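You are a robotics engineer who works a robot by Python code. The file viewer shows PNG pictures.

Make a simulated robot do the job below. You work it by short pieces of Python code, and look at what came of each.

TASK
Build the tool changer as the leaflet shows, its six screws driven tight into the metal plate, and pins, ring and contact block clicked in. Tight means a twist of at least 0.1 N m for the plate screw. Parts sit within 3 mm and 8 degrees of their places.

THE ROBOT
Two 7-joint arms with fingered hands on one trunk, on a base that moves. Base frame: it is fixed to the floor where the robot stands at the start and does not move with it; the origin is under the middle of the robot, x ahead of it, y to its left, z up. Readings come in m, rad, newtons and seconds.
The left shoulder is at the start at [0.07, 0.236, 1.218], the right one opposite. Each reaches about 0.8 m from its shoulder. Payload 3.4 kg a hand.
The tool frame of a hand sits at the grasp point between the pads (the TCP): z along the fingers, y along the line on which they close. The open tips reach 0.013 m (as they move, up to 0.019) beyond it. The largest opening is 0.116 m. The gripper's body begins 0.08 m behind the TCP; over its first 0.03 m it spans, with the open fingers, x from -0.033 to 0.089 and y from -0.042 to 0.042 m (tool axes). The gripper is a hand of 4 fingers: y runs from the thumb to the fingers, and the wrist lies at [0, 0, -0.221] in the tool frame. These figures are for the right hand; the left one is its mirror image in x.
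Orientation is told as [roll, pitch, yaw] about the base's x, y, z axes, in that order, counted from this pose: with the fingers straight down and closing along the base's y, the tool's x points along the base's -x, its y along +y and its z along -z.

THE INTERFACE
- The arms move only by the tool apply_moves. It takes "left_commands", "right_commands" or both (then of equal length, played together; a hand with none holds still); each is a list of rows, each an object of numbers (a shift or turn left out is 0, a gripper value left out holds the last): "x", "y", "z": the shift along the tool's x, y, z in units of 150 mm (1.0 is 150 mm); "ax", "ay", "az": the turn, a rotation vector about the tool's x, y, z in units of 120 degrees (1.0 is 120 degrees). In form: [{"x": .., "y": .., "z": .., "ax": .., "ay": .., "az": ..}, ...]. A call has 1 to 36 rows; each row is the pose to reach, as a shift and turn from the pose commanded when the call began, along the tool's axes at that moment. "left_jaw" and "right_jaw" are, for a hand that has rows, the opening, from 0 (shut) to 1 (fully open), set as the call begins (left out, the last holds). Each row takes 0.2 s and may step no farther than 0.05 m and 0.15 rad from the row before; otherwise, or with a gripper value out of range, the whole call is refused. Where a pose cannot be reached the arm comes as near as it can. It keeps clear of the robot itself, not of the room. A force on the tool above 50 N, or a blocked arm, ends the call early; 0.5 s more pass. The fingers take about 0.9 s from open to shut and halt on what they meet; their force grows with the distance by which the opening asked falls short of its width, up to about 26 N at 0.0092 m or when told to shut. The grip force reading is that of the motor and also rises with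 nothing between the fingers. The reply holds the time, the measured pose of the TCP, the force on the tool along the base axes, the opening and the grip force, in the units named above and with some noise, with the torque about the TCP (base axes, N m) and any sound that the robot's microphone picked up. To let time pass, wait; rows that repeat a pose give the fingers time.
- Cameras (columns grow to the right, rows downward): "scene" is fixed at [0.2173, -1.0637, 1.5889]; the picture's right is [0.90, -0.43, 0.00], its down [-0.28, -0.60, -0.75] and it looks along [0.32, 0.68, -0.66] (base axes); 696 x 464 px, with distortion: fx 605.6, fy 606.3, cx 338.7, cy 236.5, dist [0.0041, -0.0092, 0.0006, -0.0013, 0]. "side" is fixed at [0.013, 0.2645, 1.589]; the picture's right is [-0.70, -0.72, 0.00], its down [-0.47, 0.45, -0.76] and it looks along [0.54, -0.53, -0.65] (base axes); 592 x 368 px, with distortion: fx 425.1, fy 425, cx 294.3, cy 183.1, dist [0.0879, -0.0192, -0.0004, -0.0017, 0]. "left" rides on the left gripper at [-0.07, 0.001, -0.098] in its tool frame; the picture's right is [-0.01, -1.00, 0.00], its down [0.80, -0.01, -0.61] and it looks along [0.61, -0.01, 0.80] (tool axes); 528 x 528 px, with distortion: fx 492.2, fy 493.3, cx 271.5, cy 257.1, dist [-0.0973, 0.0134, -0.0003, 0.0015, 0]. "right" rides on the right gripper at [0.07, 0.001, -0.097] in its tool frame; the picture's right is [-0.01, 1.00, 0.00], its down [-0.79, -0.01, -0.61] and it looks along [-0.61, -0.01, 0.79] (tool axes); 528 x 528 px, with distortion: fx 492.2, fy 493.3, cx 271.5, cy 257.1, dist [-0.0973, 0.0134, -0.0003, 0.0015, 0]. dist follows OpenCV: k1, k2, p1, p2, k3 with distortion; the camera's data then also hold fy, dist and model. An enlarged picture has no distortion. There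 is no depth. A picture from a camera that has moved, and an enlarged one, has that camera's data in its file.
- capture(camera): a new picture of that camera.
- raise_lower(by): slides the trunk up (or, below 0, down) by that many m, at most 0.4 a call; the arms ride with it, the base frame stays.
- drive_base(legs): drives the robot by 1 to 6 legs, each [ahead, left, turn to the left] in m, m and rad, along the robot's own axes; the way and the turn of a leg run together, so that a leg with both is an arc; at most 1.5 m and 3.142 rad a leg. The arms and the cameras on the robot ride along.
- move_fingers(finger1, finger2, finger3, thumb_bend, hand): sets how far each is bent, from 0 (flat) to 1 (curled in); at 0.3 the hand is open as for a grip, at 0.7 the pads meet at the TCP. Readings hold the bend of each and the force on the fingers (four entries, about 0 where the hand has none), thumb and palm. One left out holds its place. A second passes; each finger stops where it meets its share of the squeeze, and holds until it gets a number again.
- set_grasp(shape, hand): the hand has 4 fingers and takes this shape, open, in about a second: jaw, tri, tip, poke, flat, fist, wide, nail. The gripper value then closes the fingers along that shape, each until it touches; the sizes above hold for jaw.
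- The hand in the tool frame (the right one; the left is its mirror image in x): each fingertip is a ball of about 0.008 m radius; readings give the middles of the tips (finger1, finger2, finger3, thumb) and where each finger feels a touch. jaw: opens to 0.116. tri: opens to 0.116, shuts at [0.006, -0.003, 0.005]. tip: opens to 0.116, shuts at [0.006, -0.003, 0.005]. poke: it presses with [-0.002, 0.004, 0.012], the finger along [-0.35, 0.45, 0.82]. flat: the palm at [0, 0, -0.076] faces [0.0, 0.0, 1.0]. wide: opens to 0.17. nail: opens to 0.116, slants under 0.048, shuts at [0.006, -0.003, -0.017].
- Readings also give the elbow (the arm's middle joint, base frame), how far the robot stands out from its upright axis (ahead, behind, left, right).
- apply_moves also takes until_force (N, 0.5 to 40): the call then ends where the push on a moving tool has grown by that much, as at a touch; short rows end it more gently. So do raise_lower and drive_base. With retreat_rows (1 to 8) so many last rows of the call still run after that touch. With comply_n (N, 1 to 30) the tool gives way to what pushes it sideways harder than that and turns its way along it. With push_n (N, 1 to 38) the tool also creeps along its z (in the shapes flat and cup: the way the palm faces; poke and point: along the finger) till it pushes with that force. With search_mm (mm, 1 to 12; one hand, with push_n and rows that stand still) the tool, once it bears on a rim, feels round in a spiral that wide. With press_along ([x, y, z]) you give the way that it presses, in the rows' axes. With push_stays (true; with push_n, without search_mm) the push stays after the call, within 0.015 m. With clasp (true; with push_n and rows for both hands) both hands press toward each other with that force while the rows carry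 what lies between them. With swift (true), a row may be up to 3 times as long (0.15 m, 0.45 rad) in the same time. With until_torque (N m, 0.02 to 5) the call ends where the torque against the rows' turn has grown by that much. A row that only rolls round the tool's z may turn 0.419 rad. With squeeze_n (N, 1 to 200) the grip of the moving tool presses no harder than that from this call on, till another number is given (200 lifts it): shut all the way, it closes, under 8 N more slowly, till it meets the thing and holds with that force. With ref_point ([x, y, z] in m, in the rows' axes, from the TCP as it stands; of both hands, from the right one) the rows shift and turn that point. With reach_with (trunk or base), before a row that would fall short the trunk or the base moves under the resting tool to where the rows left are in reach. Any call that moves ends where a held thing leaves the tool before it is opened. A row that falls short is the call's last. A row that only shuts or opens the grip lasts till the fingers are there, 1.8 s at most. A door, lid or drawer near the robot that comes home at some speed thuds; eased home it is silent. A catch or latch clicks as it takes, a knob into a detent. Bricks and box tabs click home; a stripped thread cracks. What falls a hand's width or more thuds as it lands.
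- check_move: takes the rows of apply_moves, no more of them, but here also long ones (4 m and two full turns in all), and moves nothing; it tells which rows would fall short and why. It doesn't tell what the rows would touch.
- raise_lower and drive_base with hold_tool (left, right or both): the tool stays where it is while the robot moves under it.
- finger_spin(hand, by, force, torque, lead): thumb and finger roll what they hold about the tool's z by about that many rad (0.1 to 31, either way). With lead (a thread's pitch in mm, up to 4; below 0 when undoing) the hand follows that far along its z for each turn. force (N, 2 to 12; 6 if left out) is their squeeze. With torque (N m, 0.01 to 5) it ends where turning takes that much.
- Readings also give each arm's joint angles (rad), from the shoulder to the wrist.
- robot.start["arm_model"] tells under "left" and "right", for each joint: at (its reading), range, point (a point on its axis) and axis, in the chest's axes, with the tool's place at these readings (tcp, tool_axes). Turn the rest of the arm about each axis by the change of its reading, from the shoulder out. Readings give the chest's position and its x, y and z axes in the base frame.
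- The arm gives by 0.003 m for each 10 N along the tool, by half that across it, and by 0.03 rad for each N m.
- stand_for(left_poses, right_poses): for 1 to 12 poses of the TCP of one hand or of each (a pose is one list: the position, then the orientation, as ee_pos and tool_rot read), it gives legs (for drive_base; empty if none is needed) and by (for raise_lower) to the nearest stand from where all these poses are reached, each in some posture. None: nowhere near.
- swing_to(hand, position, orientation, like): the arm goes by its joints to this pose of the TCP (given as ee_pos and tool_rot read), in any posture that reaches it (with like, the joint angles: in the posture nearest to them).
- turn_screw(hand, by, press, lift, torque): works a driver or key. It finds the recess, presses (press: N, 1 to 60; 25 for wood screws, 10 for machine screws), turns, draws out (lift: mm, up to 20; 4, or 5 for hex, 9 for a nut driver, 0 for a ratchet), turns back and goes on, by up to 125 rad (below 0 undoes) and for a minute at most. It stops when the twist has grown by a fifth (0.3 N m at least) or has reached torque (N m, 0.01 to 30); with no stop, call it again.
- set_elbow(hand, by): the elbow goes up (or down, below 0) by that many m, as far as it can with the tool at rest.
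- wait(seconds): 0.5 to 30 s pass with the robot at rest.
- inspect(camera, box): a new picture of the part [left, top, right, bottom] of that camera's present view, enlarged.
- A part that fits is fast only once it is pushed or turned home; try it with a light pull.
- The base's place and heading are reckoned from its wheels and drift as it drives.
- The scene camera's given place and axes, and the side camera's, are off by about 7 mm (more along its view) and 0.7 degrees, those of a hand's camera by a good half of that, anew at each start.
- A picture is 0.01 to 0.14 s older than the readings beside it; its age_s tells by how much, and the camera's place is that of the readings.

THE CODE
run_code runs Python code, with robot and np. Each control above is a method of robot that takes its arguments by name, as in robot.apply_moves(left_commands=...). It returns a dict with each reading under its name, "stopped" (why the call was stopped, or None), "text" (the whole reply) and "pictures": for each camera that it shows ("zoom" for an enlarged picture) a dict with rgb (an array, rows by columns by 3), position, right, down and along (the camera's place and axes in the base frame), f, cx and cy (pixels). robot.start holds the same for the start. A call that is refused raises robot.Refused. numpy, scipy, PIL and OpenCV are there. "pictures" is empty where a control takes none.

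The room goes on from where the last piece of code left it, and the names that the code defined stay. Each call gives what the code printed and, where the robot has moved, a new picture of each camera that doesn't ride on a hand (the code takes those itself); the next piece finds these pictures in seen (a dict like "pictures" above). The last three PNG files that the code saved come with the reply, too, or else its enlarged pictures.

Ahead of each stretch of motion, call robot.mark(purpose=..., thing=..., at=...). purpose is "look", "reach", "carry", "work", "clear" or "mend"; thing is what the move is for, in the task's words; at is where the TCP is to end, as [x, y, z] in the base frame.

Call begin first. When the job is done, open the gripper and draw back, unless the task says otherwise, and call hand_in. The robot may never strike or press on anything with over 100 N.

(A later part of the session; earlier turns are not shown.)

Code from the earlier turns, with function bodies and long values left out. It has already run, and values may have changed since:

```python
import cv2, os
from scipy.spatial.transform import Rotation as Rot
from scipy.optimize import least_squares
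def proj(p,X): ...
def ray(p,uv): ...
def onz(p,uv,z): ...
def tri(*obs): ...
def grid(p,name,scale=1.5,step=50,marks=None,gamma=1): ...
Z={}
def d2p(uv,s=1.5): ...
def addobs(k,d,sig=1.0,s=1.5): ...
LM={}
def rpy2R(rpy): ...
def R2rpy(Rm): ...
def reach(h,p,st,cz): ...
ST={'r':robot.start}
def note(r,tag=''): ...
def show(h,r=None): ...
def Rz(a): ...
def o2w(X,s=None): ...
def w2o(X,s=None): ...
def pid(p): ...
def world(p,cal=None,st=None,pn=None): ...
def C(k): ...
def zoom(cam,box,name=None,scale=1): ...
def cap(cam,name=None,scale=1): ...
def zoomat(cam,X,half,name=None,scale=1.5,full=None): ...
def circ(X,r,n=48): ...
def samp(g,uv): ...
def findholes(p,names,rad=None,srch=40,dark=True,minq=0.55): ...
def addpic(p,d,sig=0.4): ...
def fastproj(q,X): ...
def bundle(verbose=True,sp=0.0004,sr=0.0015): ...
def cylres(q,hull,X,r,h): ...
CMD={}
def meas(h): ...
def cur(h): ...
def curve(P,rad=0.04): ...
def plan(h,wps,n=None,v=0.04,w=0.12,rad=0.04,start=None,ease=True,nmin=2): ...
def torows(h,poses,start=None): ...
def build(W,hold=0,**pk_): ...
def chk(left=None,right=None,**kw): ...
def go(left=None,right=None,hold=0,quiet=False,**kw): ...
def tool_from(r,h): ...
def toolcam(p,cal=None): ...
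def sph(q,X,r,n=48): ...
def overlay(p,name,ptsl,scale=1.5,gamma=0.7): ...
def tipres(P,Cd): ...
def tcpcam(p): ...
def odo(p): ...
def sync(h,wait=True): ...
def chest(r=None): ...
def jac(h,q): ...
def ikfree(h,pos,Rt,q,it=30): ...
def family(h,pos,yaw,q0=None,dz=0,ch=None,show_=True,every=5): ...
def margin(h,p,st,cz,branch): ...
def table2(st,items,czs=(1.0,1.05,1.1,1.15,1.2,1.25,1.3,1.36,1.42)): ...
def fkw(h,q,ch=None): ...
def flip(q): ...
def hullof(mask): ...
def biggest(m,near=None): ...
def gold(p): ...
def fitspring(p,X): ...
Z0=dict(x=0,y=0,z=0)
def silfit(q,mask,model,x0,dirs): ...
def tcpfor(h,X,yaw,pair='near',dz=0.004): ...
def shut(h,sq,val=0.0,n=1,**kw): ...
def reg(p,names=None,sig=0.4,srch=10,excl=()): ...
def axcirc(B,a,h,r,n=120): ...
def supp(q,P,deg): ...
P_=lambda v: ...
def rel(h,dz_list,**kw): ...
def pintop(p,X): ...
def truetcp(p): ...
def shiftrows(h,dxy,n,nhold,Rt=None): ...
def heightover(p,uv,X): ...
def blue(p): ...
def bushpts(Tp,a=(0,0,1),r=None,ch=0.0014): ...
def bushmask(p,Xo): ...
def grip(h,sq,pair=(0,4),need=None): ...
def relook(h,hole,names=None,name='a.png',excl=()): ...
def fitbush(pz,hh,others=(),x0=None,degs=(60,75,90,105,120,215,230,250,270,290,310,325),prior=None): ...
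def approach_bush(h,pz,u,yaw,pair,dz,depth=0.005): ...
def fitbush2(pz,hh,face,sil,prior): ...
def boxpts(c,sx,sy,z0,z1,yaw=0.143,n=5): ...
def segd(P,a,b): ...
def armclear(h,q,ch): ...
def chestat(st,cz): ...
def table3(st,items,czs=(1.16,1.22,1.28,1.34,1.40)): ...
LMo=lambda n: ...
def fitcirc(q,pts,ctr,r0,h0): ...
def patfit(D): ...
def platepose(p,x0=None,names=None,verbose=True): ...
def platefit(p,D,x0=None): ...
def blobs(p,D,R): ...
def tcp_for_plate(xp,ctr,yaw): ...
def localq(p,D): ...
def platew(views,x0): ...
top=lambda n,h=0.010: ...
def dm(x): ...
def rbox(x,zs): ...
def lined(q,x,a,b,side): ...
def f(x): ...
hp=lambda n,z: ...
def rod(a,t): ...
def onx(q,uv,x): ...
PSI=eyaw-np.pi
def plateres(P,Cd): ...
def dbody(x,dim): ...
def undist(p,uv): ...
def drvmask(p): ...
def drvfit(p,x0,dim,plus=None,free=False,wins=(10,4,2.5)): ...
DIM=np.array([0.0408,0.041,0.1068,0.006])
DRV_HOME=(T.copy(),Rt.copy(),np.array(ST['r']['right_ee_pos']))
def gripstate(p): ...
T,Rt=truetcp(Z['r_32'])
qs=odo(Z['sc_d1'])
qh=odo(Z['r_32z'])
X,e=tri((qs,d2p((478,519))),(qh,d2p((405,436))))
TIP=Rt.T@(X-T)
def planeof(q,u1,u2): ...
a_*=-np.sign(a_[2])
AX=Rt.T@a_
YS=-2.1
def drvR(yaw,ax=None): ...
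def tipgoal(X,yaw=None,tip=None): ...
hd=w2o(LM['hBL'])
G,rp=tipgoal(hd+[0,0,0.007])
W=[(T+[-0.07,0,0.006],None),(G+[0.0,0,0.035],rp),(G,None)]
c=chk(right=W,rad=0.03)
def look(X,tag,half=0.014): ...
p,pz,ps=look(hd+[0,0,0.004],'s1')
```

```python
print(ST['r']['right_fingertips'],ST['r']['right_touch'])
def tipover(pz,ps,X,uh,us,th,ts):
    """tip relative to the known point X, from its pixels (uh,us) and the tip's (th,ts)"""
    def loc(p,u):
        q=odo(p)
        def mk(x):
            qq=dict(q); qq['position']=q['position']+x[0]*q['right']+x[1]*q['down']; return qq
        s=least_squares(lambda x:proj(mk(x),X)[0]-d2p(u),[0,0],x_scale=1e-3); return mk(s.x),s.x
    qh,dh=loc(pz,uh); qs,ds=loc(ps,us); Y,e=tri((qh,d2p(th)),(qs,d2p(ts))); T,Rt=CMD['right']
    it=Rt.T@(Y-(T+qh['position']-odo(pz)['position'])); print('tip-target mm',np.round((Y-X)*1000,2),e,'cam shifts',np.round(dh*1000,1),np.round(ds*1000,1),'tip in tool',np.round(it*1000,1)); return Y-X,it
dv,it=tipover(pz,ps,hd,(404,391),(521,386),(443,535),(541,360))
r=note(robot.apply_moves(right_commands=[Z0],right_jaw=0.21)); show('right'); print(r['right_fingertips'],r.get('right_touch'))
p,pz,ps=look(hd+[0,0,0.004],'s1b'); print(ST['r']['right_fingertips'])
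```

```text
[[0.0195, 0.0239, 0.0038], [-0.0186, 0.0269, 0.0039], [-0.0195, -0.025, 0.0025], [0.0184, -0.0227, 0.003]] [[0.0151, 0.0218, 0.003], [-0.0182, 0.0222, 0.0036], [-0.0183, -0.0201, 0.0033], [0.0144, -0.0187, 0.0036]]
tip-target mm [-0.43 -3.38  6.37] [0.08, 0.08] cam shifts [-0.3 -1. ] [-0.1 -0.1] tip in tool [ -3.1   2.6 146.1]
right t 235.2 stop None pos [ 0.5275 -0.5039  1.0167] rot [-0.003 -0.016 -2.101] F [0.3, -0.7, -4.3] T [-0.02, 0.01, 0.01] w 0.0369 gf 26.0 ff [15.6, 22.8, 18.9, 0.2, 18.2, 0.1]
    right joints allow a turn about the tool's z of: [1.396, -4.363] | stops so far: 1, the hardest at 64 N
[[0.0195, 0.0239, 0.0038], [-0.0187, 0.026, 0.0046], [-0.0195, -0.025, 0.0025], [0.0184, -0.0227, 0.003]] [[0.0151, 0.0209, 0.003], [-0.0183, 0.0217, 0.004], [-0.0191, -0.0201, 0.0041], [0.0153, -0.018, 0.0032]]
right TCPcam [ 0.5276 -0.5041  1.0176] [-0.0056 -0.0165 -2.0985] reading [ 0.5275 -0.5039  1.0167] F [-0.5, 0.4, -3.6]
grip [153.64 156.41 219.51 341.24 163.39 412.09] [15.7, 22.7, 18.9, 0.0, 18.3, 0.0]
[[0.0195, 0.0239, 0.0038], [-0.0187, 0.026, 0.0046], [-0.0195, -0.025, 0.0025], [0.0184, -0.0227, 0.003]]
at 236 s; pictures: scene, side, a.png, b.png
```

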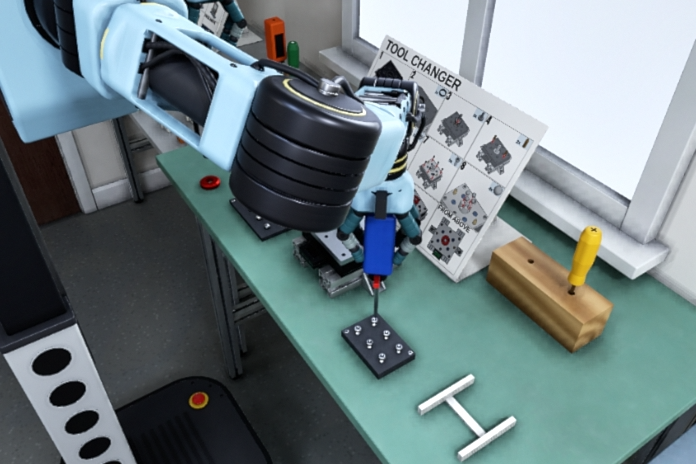

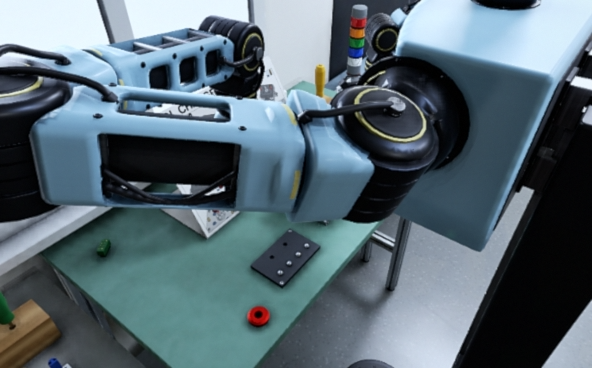

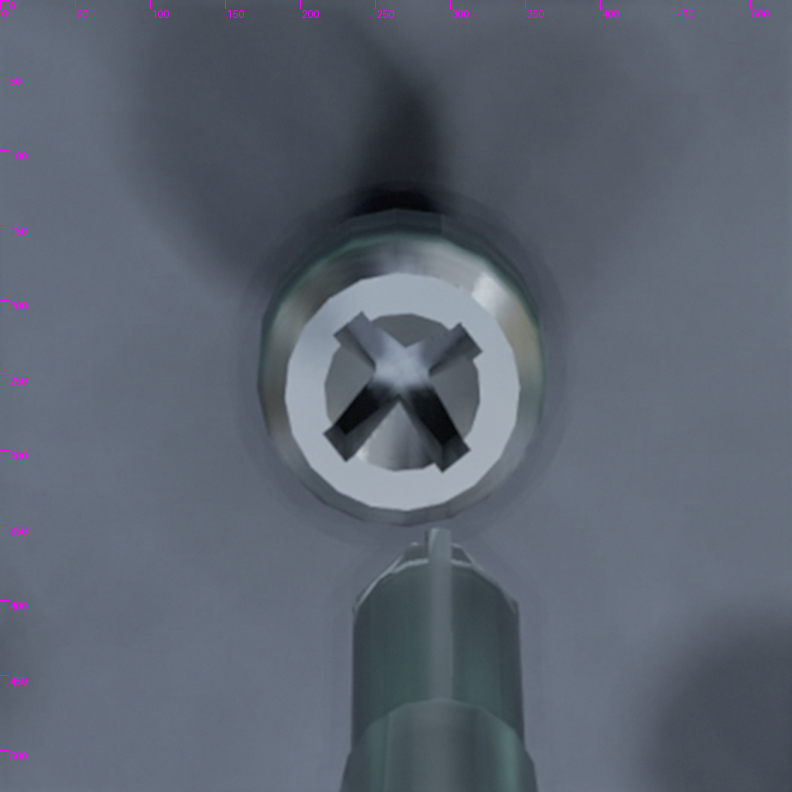

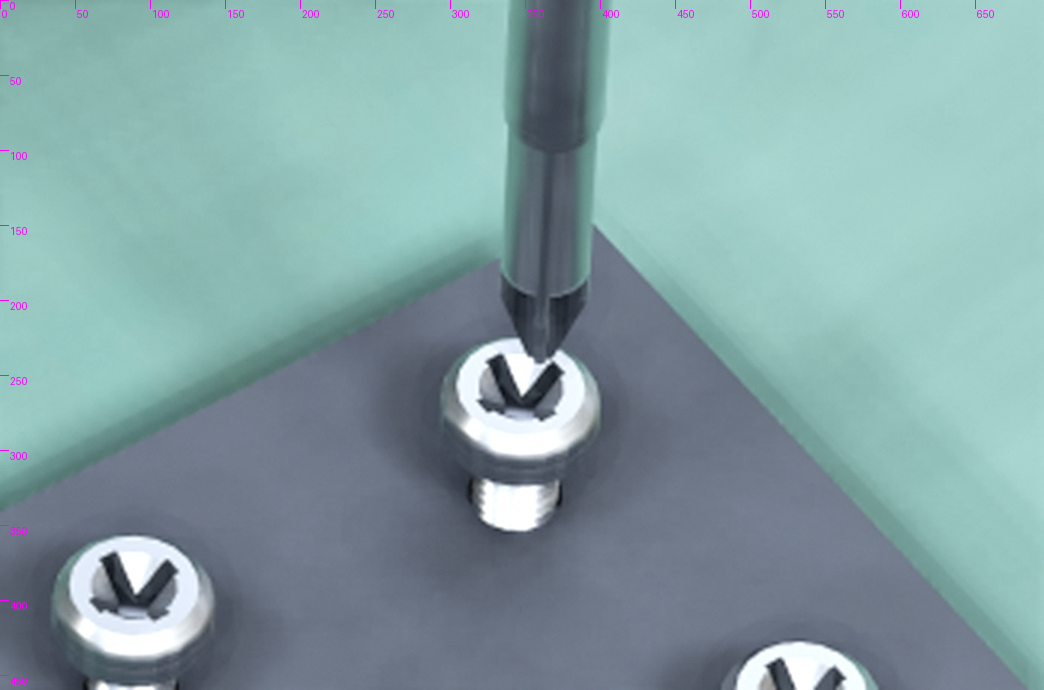

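```python
TIP=it.copy(); AX=(TIP-np.array([-0.0036,0.0016,0.003])); AX/=np.linalg.norm(AX); print(AX)
eH=w2o(LM['eHole']); T,Rt=CMD['right']
G,rp=tipgoal(eH+[0,0,0.009],PSI+0.0)
W=[(T+[0.01,0,0.055],None),(G+[-0.085,0,0.014],rp),(G+[0,0,0.014],None),(G,None)]
c=chk(right=W,rad=0.025,v=0.035); assert 'every row' in c['text']
robot.mark(purpose='mend',thing='electric screwdriver',at=[float(v) for v in G-[0,0,0.074]])
r=go(right=W,rad=0.025,v=0.035,right_jaw=0.0); Tc=CMD['right']
p,pz,ps=look(eH+[0,0,0.005],'e2',0.016); print(ST['r']['right_fingertips']); grid(p,'c.png')
```

```text
[0.0033 0.007  1.    ]
14 rows: every row is in reach
right fingertips at the last pose, as now bent (base frame): [[0.824, -0.555, 1.063], [0.787, -0.563, 1.062], [0.779, -0.512, 1.063], [0.816, -0.51, 1.063]]
right t 239.3 stop None pos [ 0.804  -0.5339  1.0653] rot [ 0.    -0.004 -2.994] F [0.7, 0.4, -3.8] T [0.04, -0.01, 0.01] w 0.0324 gf 26.0 ff [11.9, 26.1, 18.0, 0.1, 14.6, 0.0]
    right joints allow a turn about the tool's z of: [1.396, -4.538] | stops so far: 1, the hardest at 64 N
    err mm [2.7 2.  0. ] mrad [-7.  -0.3  4.5] q [1.485, 0.648, -1.742, 0.679, 1.702, -1.379, 1.6] elb [0.5004, -0.5559, 1.3431] chest z 1.3689
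right TCPcam [ 0.8046 -0.5326  1.0659] [-0.0015 -0.0046 -2.995 ] reading [ 0.8041 -0.534   1.0655] F [0.2, -1.3, -3.0]
grip [156.85 161.87 231.5  342.49 173.29 417.88] [11.8, 26.1, 18.1, 0.0, 14.3, 0.0]
[[0.0184, 0.0155, 0.0008], [-0.0192, 0.0269, 0.0031], [-0.0192, -0.0242, 0.0024], [0.0192, -0.0194, 0.0025]]
at 240 s; pictures: scene, side, a.png, b.png, c.png
```

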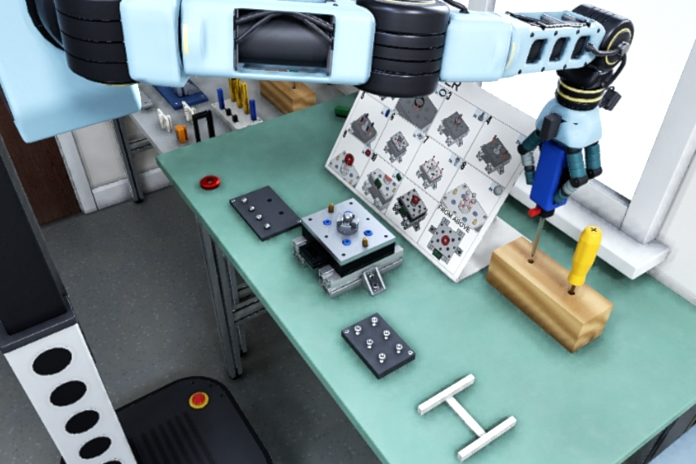

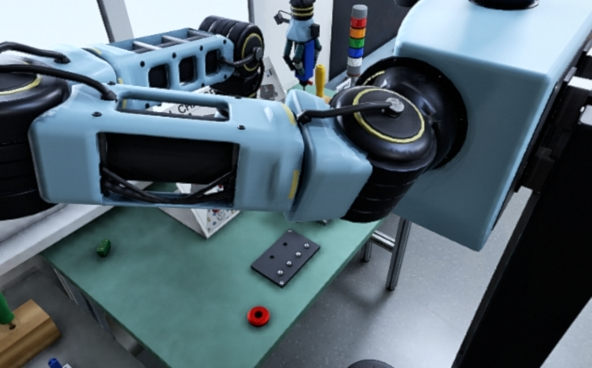

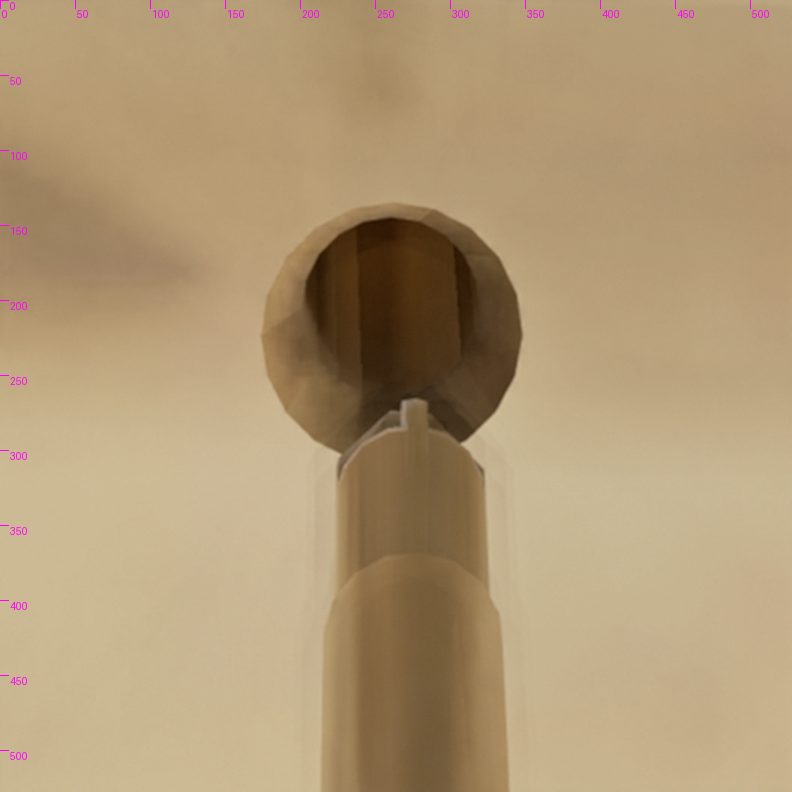

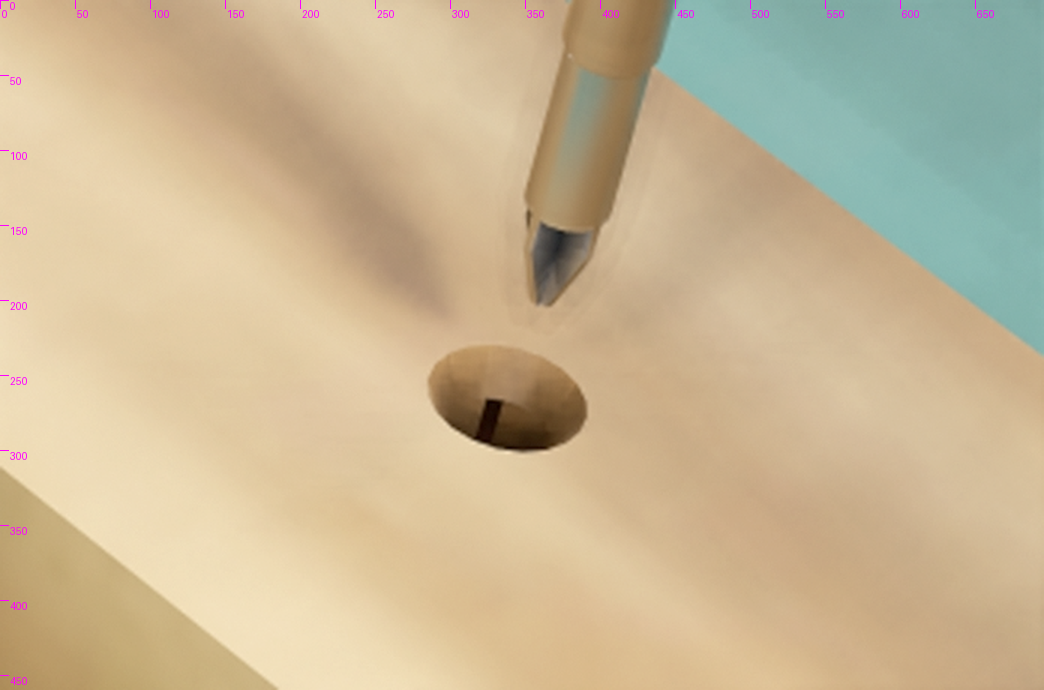

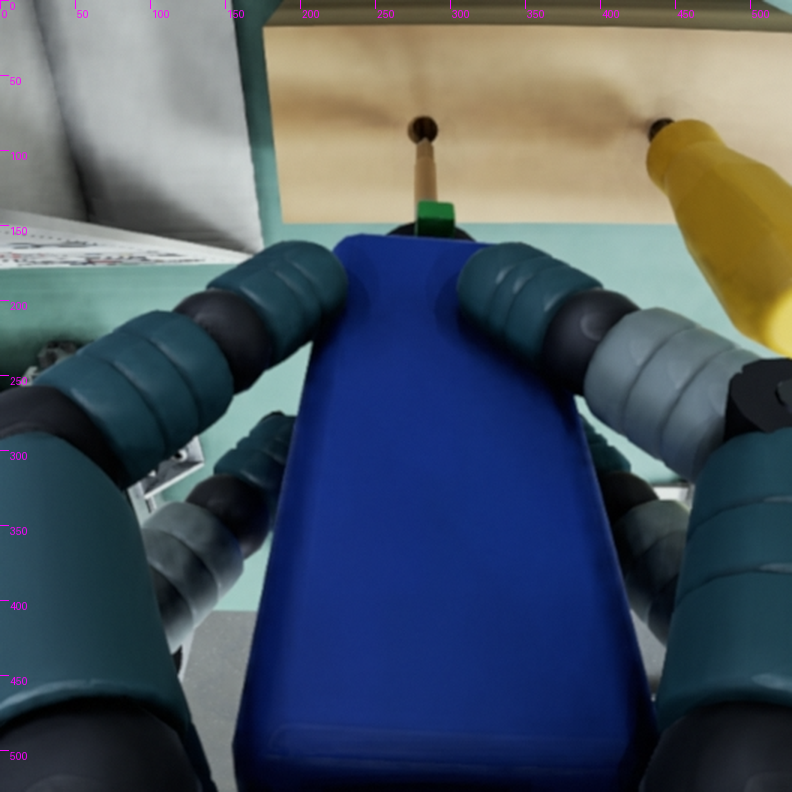

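```python
dv,it=tipover(pz,ps,eH,(391,335),(508,398),(415,405),(545,304))
T,Rt=CMD['right']
a_=np.cross(planeof(odo(ps),(610,66),(567,215)),planeof(odo(pz),(416,785),(411,470))); a_/=np.linalg.norm(a_); a_*=-np.sign(a_[2]); print('axis',a_)
Rc=Rot.from_rotvec(0.6*np.cross(a_,[0,0,-1])).as_matrix(); Rn=Rc@Rt; tipw=T+Rt@it
G0=tipw-np.array([dv[0],dv[1],0.006])-Rn@it; G1=G0-[0,0,dv[2]-0.006+0.0675]
print(G0-T,G1,DRV_HOME[0])
r=go(right=[(G0,list(R2rpy(Rn))),(G1,None)],v=0.005,rad=0.001,ease=False,until_force=6)
p=sync('right'); show('right'); grid(p,'a.png')
pe=zoomat('scene',LM['eTop']-[0,0,0.08],0.09); grid(pe,'b.png',gamma=0.7)
```

```text
tip-target mm [ 0.35 -0.69  9.48] [0.11, 0.11] cam shifts [0.1 1. ] [-0.1 -0. ] tip in tool [ -5.7   5.2 146.9]
axis [-0.0198 -0.0165 -0.9997]
[-0.0021 -0.0008 -0.0059] [ 0.8026 -0.5333  0.9891] [ 0.7993 -0.5373  0.9892]
right t 243.9 stop stopped in row 16 (right hand): the force on the tool changed by as much as was asked; the commanded pose now lies on the row's line, as far along as the tool got pos [ 0.8029 -0.5345  0.9894] rot [-0.014  0.014 -2.995] F [0.1, 0.9, -1.3] T [0.13, 0.03, 0.0] w 0.0314 gf 26.1 ff [6.7, 28.8, 20.0, 0.0, 14.0, 0.0]
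    right joints allow a turn about the tool's z of: [1.571, -4.363] | stops so far: 1, the hardest at 64 N | stopped in row 16 (right hand): the force on the tool changed by as much as was asked; the commanded pose now lies on the row's line, as far along as the tool got
    err mm [ 0.3 -1.2  0.3] mrad [ 5.2 -4.7  0. ] q [1.314, 0.532, -1.682, 0.45, 1.71, -1.25, 1.482] elb [0.5046, -0.5288, 1.3025] chest z 1.3689
right TCPcam [ 0.8033 -0.5339  0.9915] [-0.0165  0.0137 -2.9932] reading [ 0.803  -0.5343  0.9894] F [0.6, 0.9, -1.5]
right t 244.4 stop None pos [ 0.803  -0.5343  0.9894] rot [-0.014  0.014 -2.995] F [0.6, 0.9, -1.5] T [0.13, -0.02, 0.01] w 0.0314 gf 25.4 ff [6.5, 28.6, 19.7, 0.0, 13.6, 0.1]
    stops so far: 1, the hardest at 64 N
at 244 s; pictures: scene, side, a.png, b.png
```

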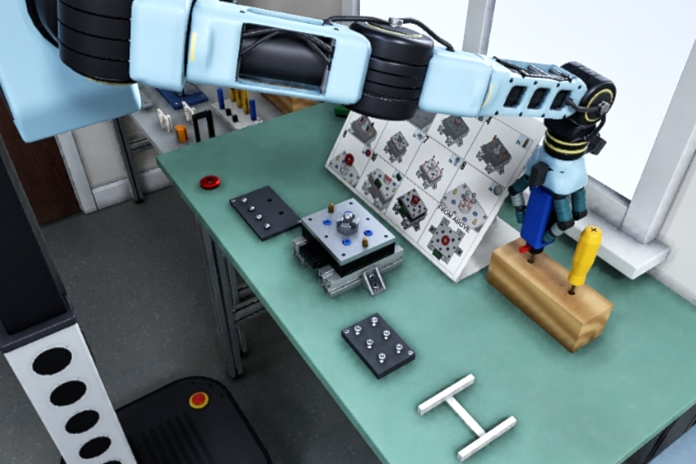

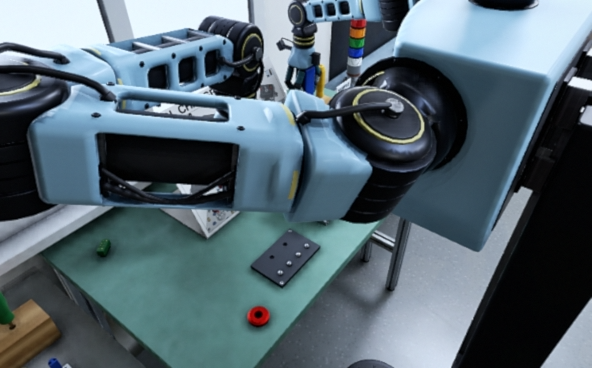

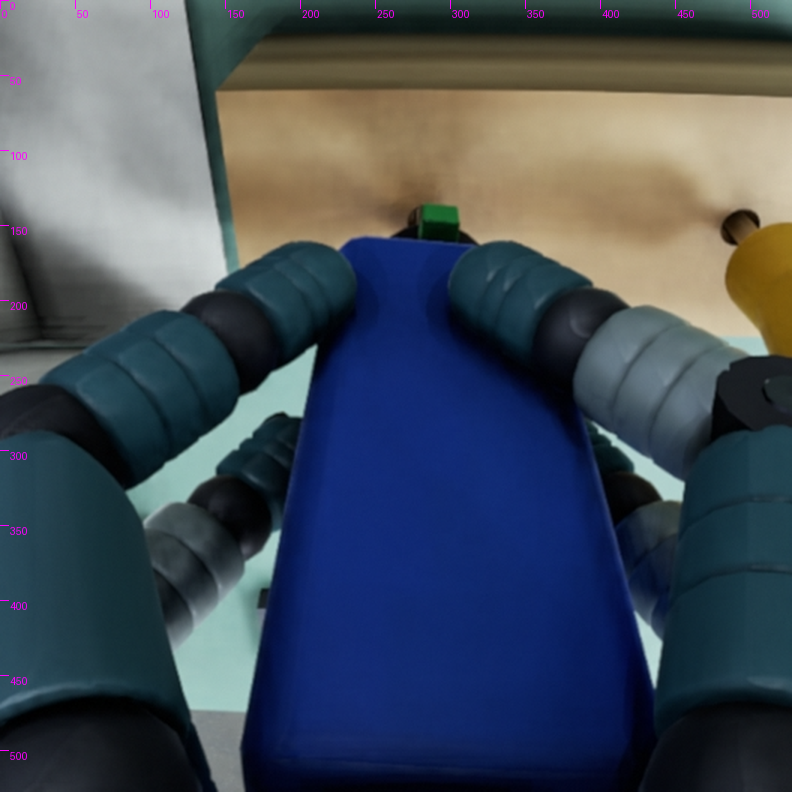

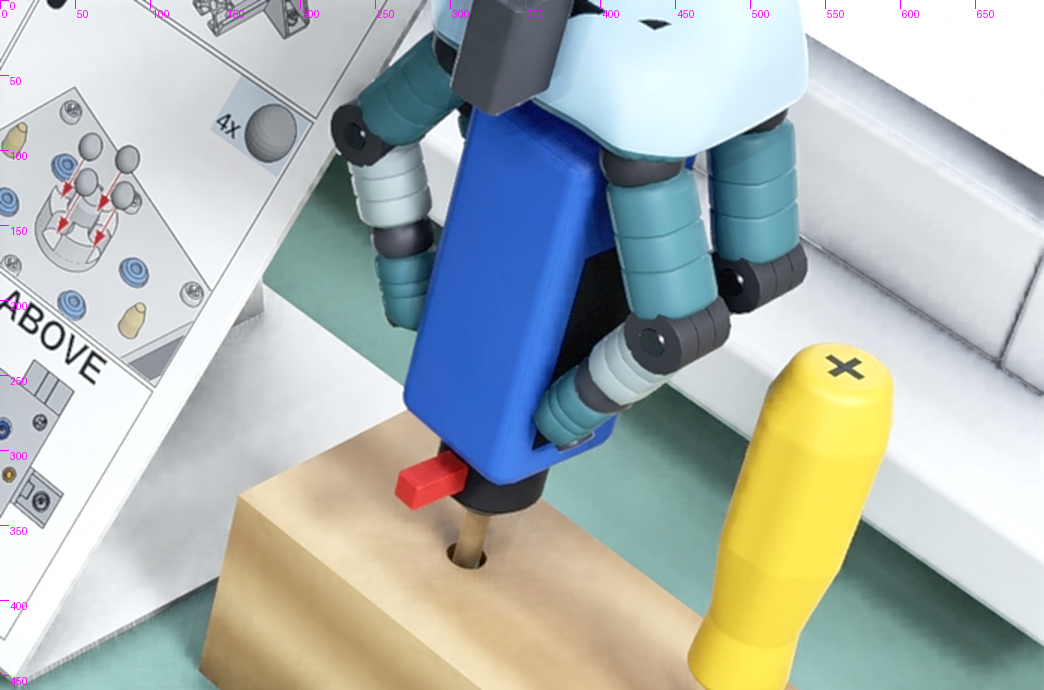

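```python
T,Rt=CMD['right']
G=np.array([0.7978,-0.5379,T[2]+0.025])
PS=[(T,Rt)]*2+plan('right',[(T+[-0.001,-0.001,0.008],None),(G,[0,0,PSI-0.05])],v=0.01,rad=0.002)
r=note(robot.apply_moves(right_commands=torows('right',PS),right_jaw=0.47)); CMD['right']=None; show('right')
p=sync('right'); Z['r_33']=p; print(ST['r']['right_fingertips']); grid(p,'c.png')
pe=zoomat('scene',LM['eTop']-[0,0,0.04],0.085); grid(pe,'b.png',gamma=0.7)
```

```text
right t 248.1 stop None pos [ 0.7957 -0.5396  1.0166] rot [ 0.004 -0.005 -3.054] F [0.2, 0.8, -0.4] T [0.0, 0.01, 0.01] w 0.0548 gf 0.0 ff [0.0, 0.0, 0.1, 0.0, 0.0, 0.0]
    right joints allow a turn about the tool's z of: [1.396, -4.538] | stops so far: 1, the hardest at 64 N
right TCPcam [ 0.7961 -0.539   1.017 ] [ 0.0037 -0.0047 -3.0509] reading [ 0.796  -0.5393  1.0168] F [0.0, -0.8, 1.1]
[[0.0192, 0.0346, 0.0051], [-0.0185, 0.0353, 0.0047], [-0.0188, -0.0357, 0.0049], [0.0191, -0.0346, 0.005]]
at 249 s; pictures: scene, side, c.png, b.png
```

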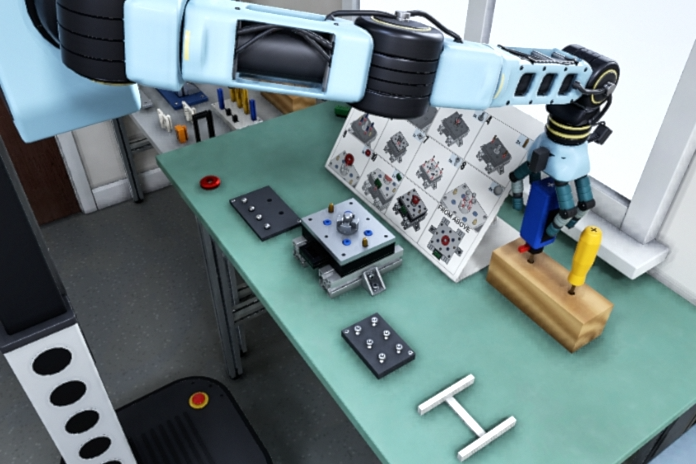

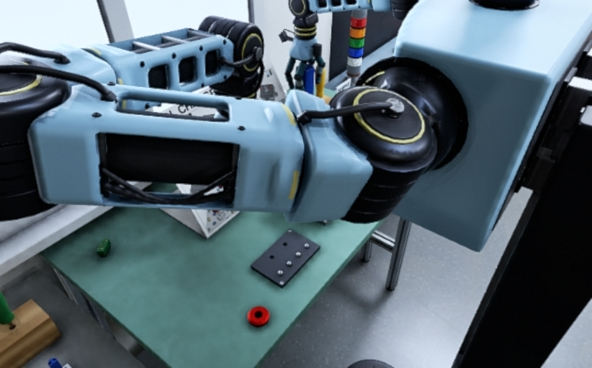

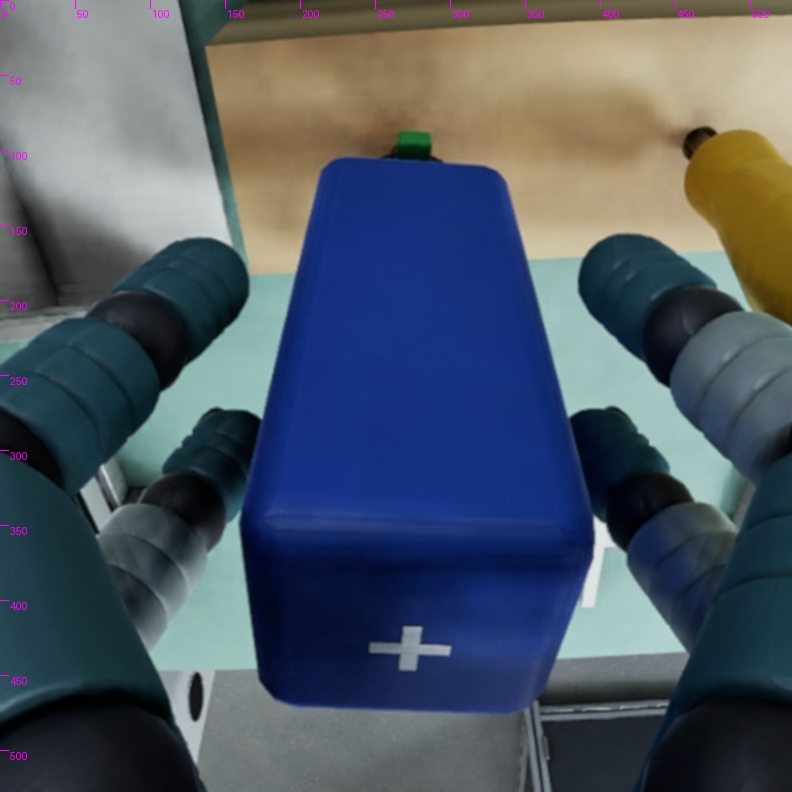

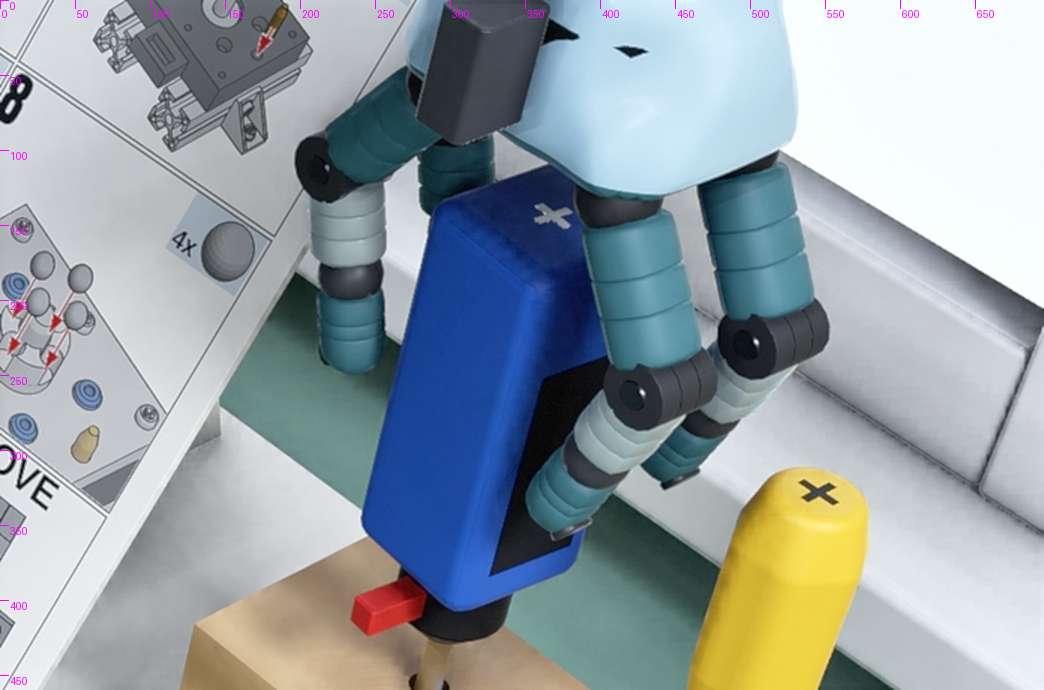

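```python
xd=drvfit(p,np.array([-0.001,-0.0005,-0.050,0,0.02,0.07]),DIM,(410,649))
T,Rt=CMD['right']; Rd=Rt@Rot.from_rotvec(xd[3:6]).as_matrix(); topw=T+Rt@xd[:3]; print(topw,R2rpy(Rd))
Rn=Rd@Rz(np.pi/4); rp=list(R2rpy(Rn)); print(rp)
G0=topw+Rn[:,2]*0.052; G1=topw+Rn[:,2]*0.066
W=[(G0,rp),(G1,None)]
c=chk(right=[(G0,rp)],w=0.11); assert 'every row' in c['text']
PS=plan('right',[(G0,rp)],w=0.11); CMDs=CMD['right']; CMD['right']=PS[-1]; PS2=plan('right',[(G1,None)],v=0.008); CMD['right']=CMDs
print(len(PS),len(PS2),[np.round(R2rpy(R_)[2],2) for _,R_ in PS])
r=note(robot.apply_moves(right_commands=torows('right',PS+PS2),until_force=4)); CMD['right']=None; show('right')
p=sync('right'); Z['r_34']=p; grid(p,'c.png')
pe=zoomat('scene',LM['eTop']-[0,0,0.04],0.085); grid(pe,'b.png',gamma=0.7)
xd=drvfit(p,np.array([0,0,-0.066,0,0,-np.pi/4]),DIM)
```

```text
top [ -1.5  -0.6 -50.2] mrad [ 3.5 32.3 79.7] [ 40.8  41.  106.8   6. ] at tips [ 0.3 -0.7  5. ] res 0.6 266
[ 0.7948 -0.5384  1.0672] [-0.0008  0.0277 -3.1305]
[np.float64(-0.020127413136178607), np.float64(0.0190182037621196), np.float64(2.367078213169582)]
10 rows: every row is in reach
right fingertips at the last pose, as now bent (base frame): [[0.784, -0.576, 1.009], [0.756, -0.551, 1.009], [0.806, -0.499, 1.01], [0.833, -0.527, 1.011]]
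10 4 [np.float64(-3.09), np.float64(3.12), np.float64(3.01), np.float64(2.91), np.float64(2.8), np.float64(2.69), np.float64(2.59), np.float64(2.48), np.float64(2.4), np.float64(2.37)]
right t 252.8 stop None pos [ 0.7944 -0.5378  0.9998] rot [-0.019  0.024  2.367] F [0.7, -0.9, 0.0] T [0.04, 0.01, 0.0] w 0.0547 gf 0.1 ff [0.1, 0.0, 0.0, 0.0, 0.0, 0.1]
    right joints allow a turn about the tool's z of: [0.349, -5.411] | stops so far: 1, the hardest at 64 N
right TCPcam [ 0.7956 -0.5372  1.0008] [-0.0225  0.0229  2.3613] reading [ 0.7945 -0.5378  1.0003] F [0.2, -0.5, -0.1]
top [  1.7  -0.9 -64.9] mrad [  -4.4   -2.1 -790.6] [ 40.8  41.  106.8   6. ] at tips [ 1.7 -0.5  5. ] res 0.55 225
at 253 s; pictures: scene, side, c.png, b.png, a.png
```

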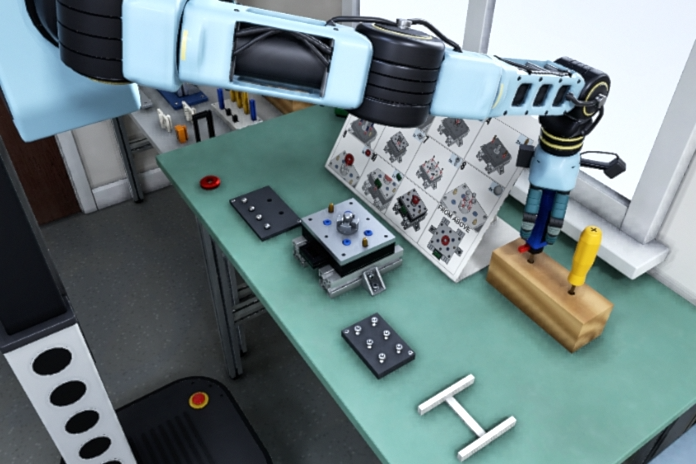

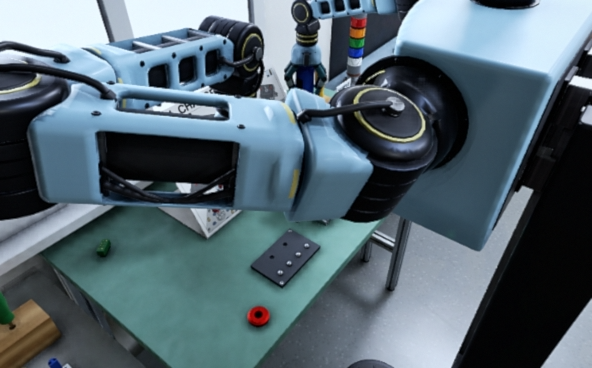

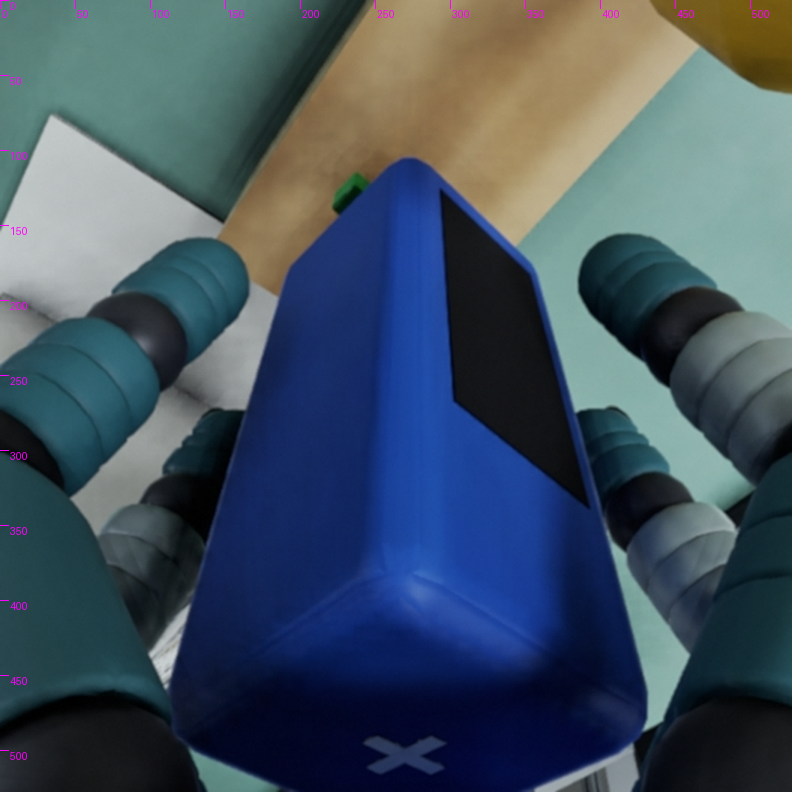

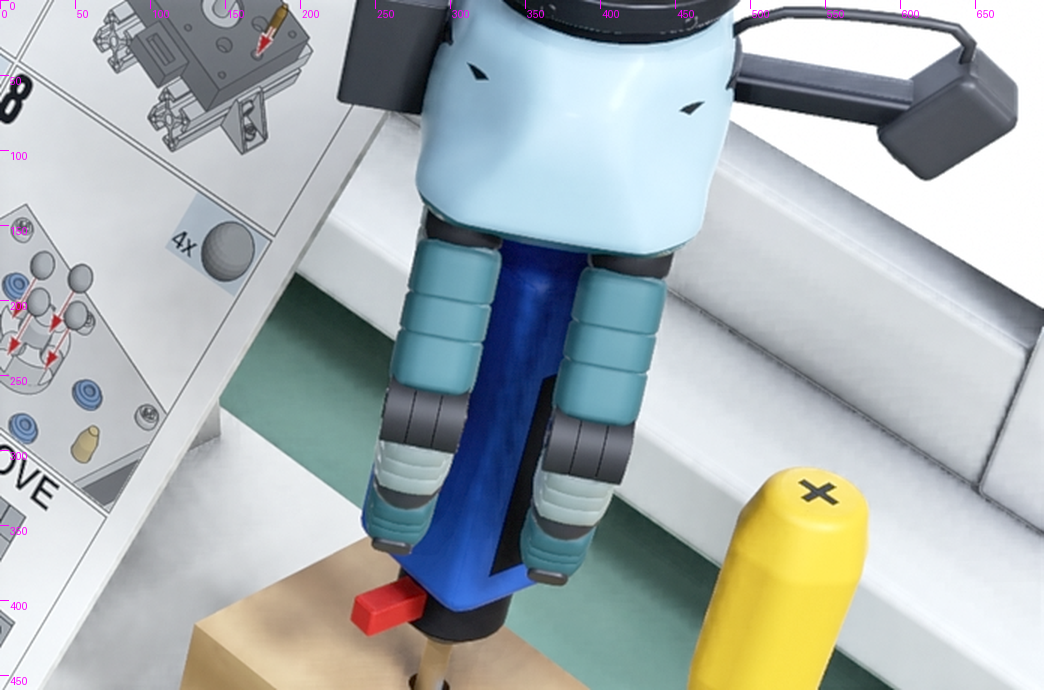

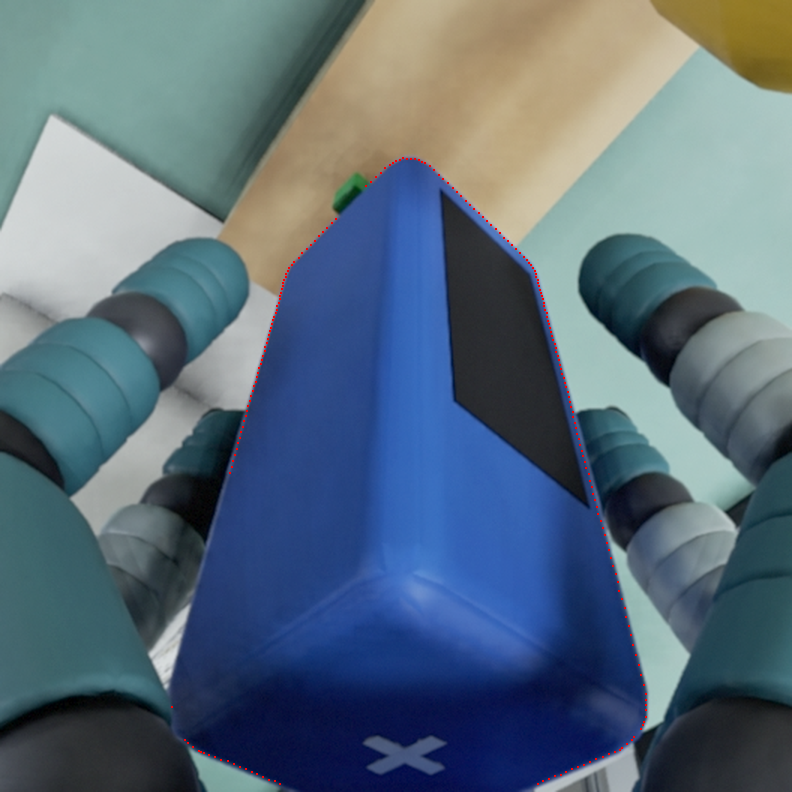

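```python
T,Rt=CMD['right']
G=T+Rt@np.array([0.0016,-0.0005,0.0135])
r=go(right=[(G,None)],v=0.0025,ease=False,until_force=2.5)
p=sync('right'); show('right'); xd=drvfit(p,np.array([0,0,-0.076,0,0,-np.pi/4]),DIM); print(ST['r'].get('right_touch'))
pe=zoomat('scene',LM['eTop']-[0,0,0.05],0.085); grid(pe,'b.png',gamma=0.7)
```

```text
right t 255.1 stop None pos [ 0.7961 -0.5378  0.9875] rot [-0.022  0.024  2.362] F [-0.4, -0.4, 1.2] T [-0.01, 0.02, -0.01] w 0.0547 gf 0.0 ff [0.1, 0.0, 0.1, 0.0, 0.1, 0.1]
    right joints allow a turn about the tool's z of: [0.524, -5.411] | stops so far: 1, the hardest at 64 N
    err mm [-1.4  0.1  0.2] mrad [-1.1 -0.4  0.7] q [1.316, 0.614, -1.698, 0.607, 1.67, -1.21, 2.491] elb [0.4999, -0.55, 1.3016] chest z 1.3706
right TCPcam [ 0.7973 -0.5391  0.9885] [-0.0207  0.0229  2.3634] reading [ 0.7961 -0.5382  0.9874] F [0.3, -0.1, 0.4]
right t 255.6 stop None pos [ 0.7961 -0.5382  0.9874] rot [-0.022  0.024  2.362] F [0.3, -0.1, 0.4] T [-0.02, -0.01, -0.01] w 0.0547 gf 0.1 ff [0.0, 0.0, 0.0, 0.1, 0.0, 0.1]
    stops so far: 1, the hardest at 64 N
top [  1.2   0.  -77.6] mrad [   2.9  -19.9 -792.1] [ 40.8  41.  106.8   6. ] at tips [-0.4  0.4  5. ] res 0.97 224
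None
at 256 s; pictures: scene, side, a.png, b.png
```

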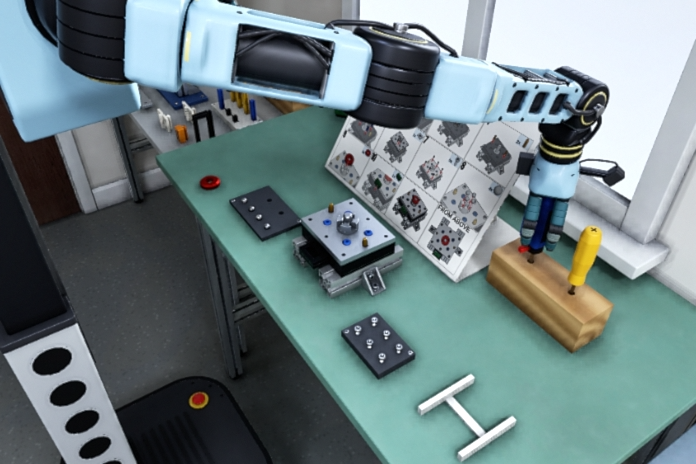

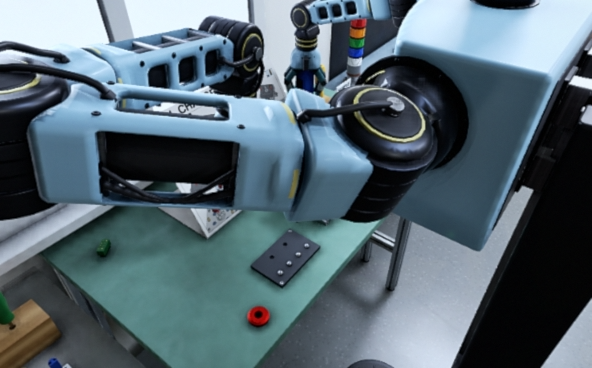

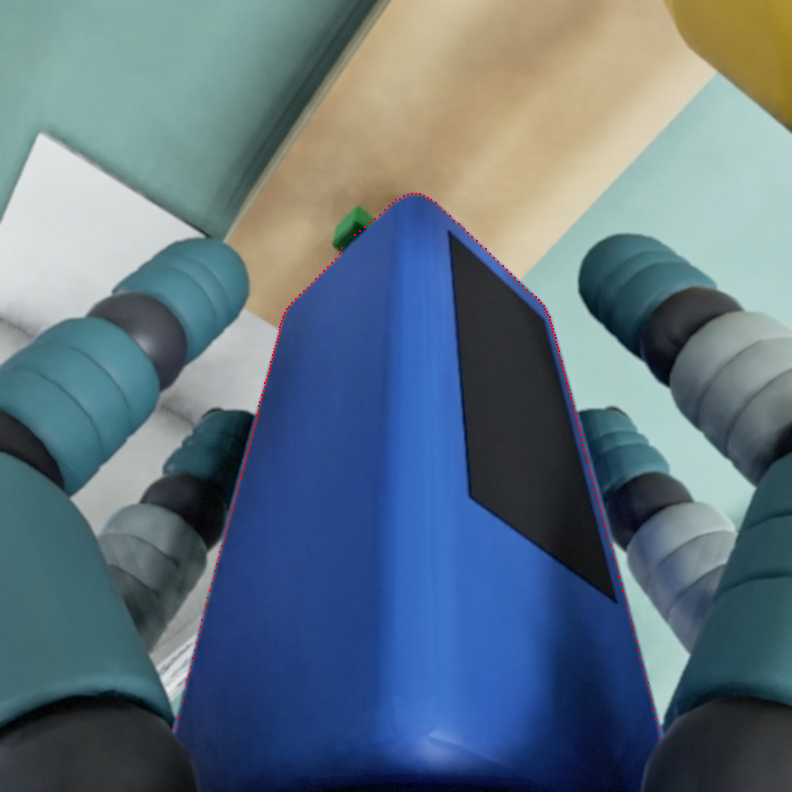

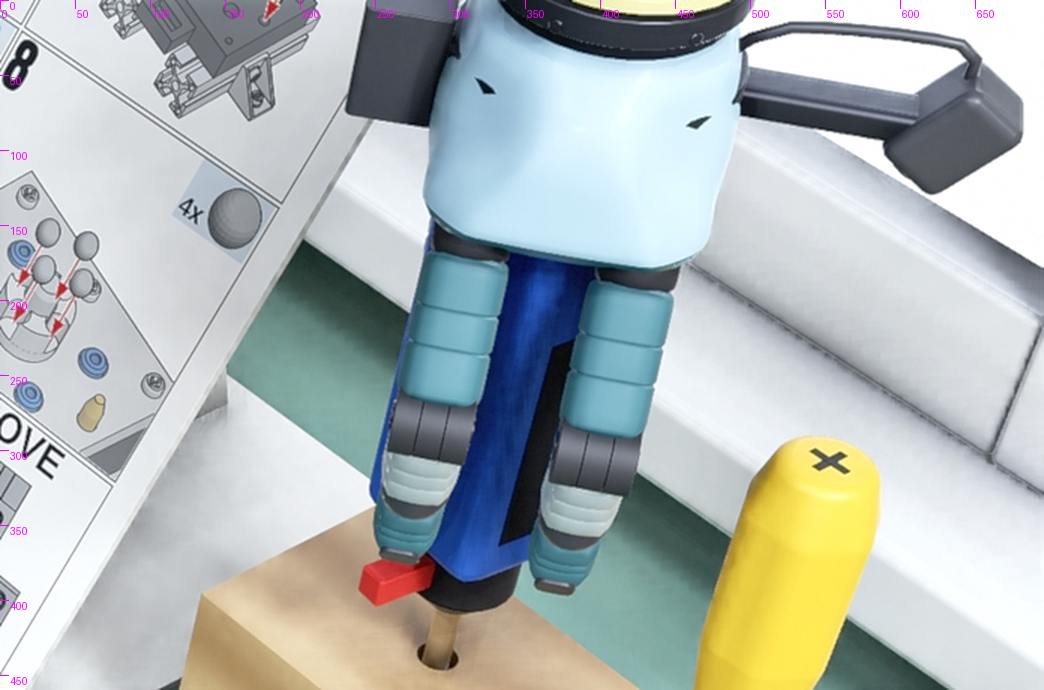

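```python
r=note(robot.apply_moves(right_commands=[dict(z=0.001/0.15),dict(z=0.0015/0.15),dict(z=0.0015/0.15),dict(z=0.0015/0.15)],right_jaw=0.0,squeeze_n=200)); CMD['right']=None; show('right'); print(r['right_fingertips'],r.get('right_touch'))
p=sync('right'); show('right'); print(ST['r']['right_fingertips'],ST['r'].get('right_touch')); Z['r_35']=p; xd=drvfit(p,xd,DIM)
pe=zoomat('scene',LM['eTop']-[0,0,0.05],0.085); grid(pe,'b.png',gamma=0.7)
```

```text
right t 257.0 stop None pos [ 0.7986 -0.5384  0.987 ] rot [-0.022  0.024  2.362] F [1.0, -0.3, 1.6] T [0.04, 0.0, -0.03] w 0.0221 gf 12.7 ff [1.7, 0.7, 0.6, 0.0, 2.0, 0.8]
    right joints allow a turn about the tool's z of: [0.524, -5.411] | stops so far: 1, the hardest at 64 N
[[0.0185, 0.0202, 0.0048], [-0.0192, 0.0239, 0.0051], [-0.0184, -0.0219, 0.006], [0.019, -0.018, 0.0045]] [[0.0138, 0.0152, 0.0048], [-0.0139, 0.0181, 0.0046], [-0.0135, -0.0166, 0.0046], [0.0139, -0.0142, 0.0051]]
right TCPcam [ 0.7981 -0.5376  0.9869] [-0.0227  0.0198  2.3641] reading [ 0.7981 -0.5376  0.9851] F [0.2, 0.4, -1.2]
right t 257.5 stop None pos [ 0.7981 -0.5376  0.9851] rot [-0.022  0.022  2.362] F [0.2, 0.4, -1.2] T [0.04, 0.0, 0.02] w 0.0227 gf 18.0 ff [16.4, 16.0, 16.3, 0.0, 14.0, 4.4]
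    stops so far: 1, the hardest at 64 N
[[0.0195, 0.0187, 0.0038], [-0.0188, 0.0189, 0.0037], [-0.0181, -0.0191, 0.0042], [0.0196, -0.0166, 0.0033]] [[0.0151, 0.0138, 0.0038], [-0.0155, 0.0162, 0.004], [-0.0149, -0.0151, 0.0036], [0.0157, -0.012, 0.0027]]
top [ -1.5   1.  -64. ] mrad [  26.   -48.3 -766.5] [ 40.8  41.  106.8   6. ] at tips [-5.1  0.6  4.9] res 1.02 55
at 258 s; pictures: scene, side, a.png, b.png
```

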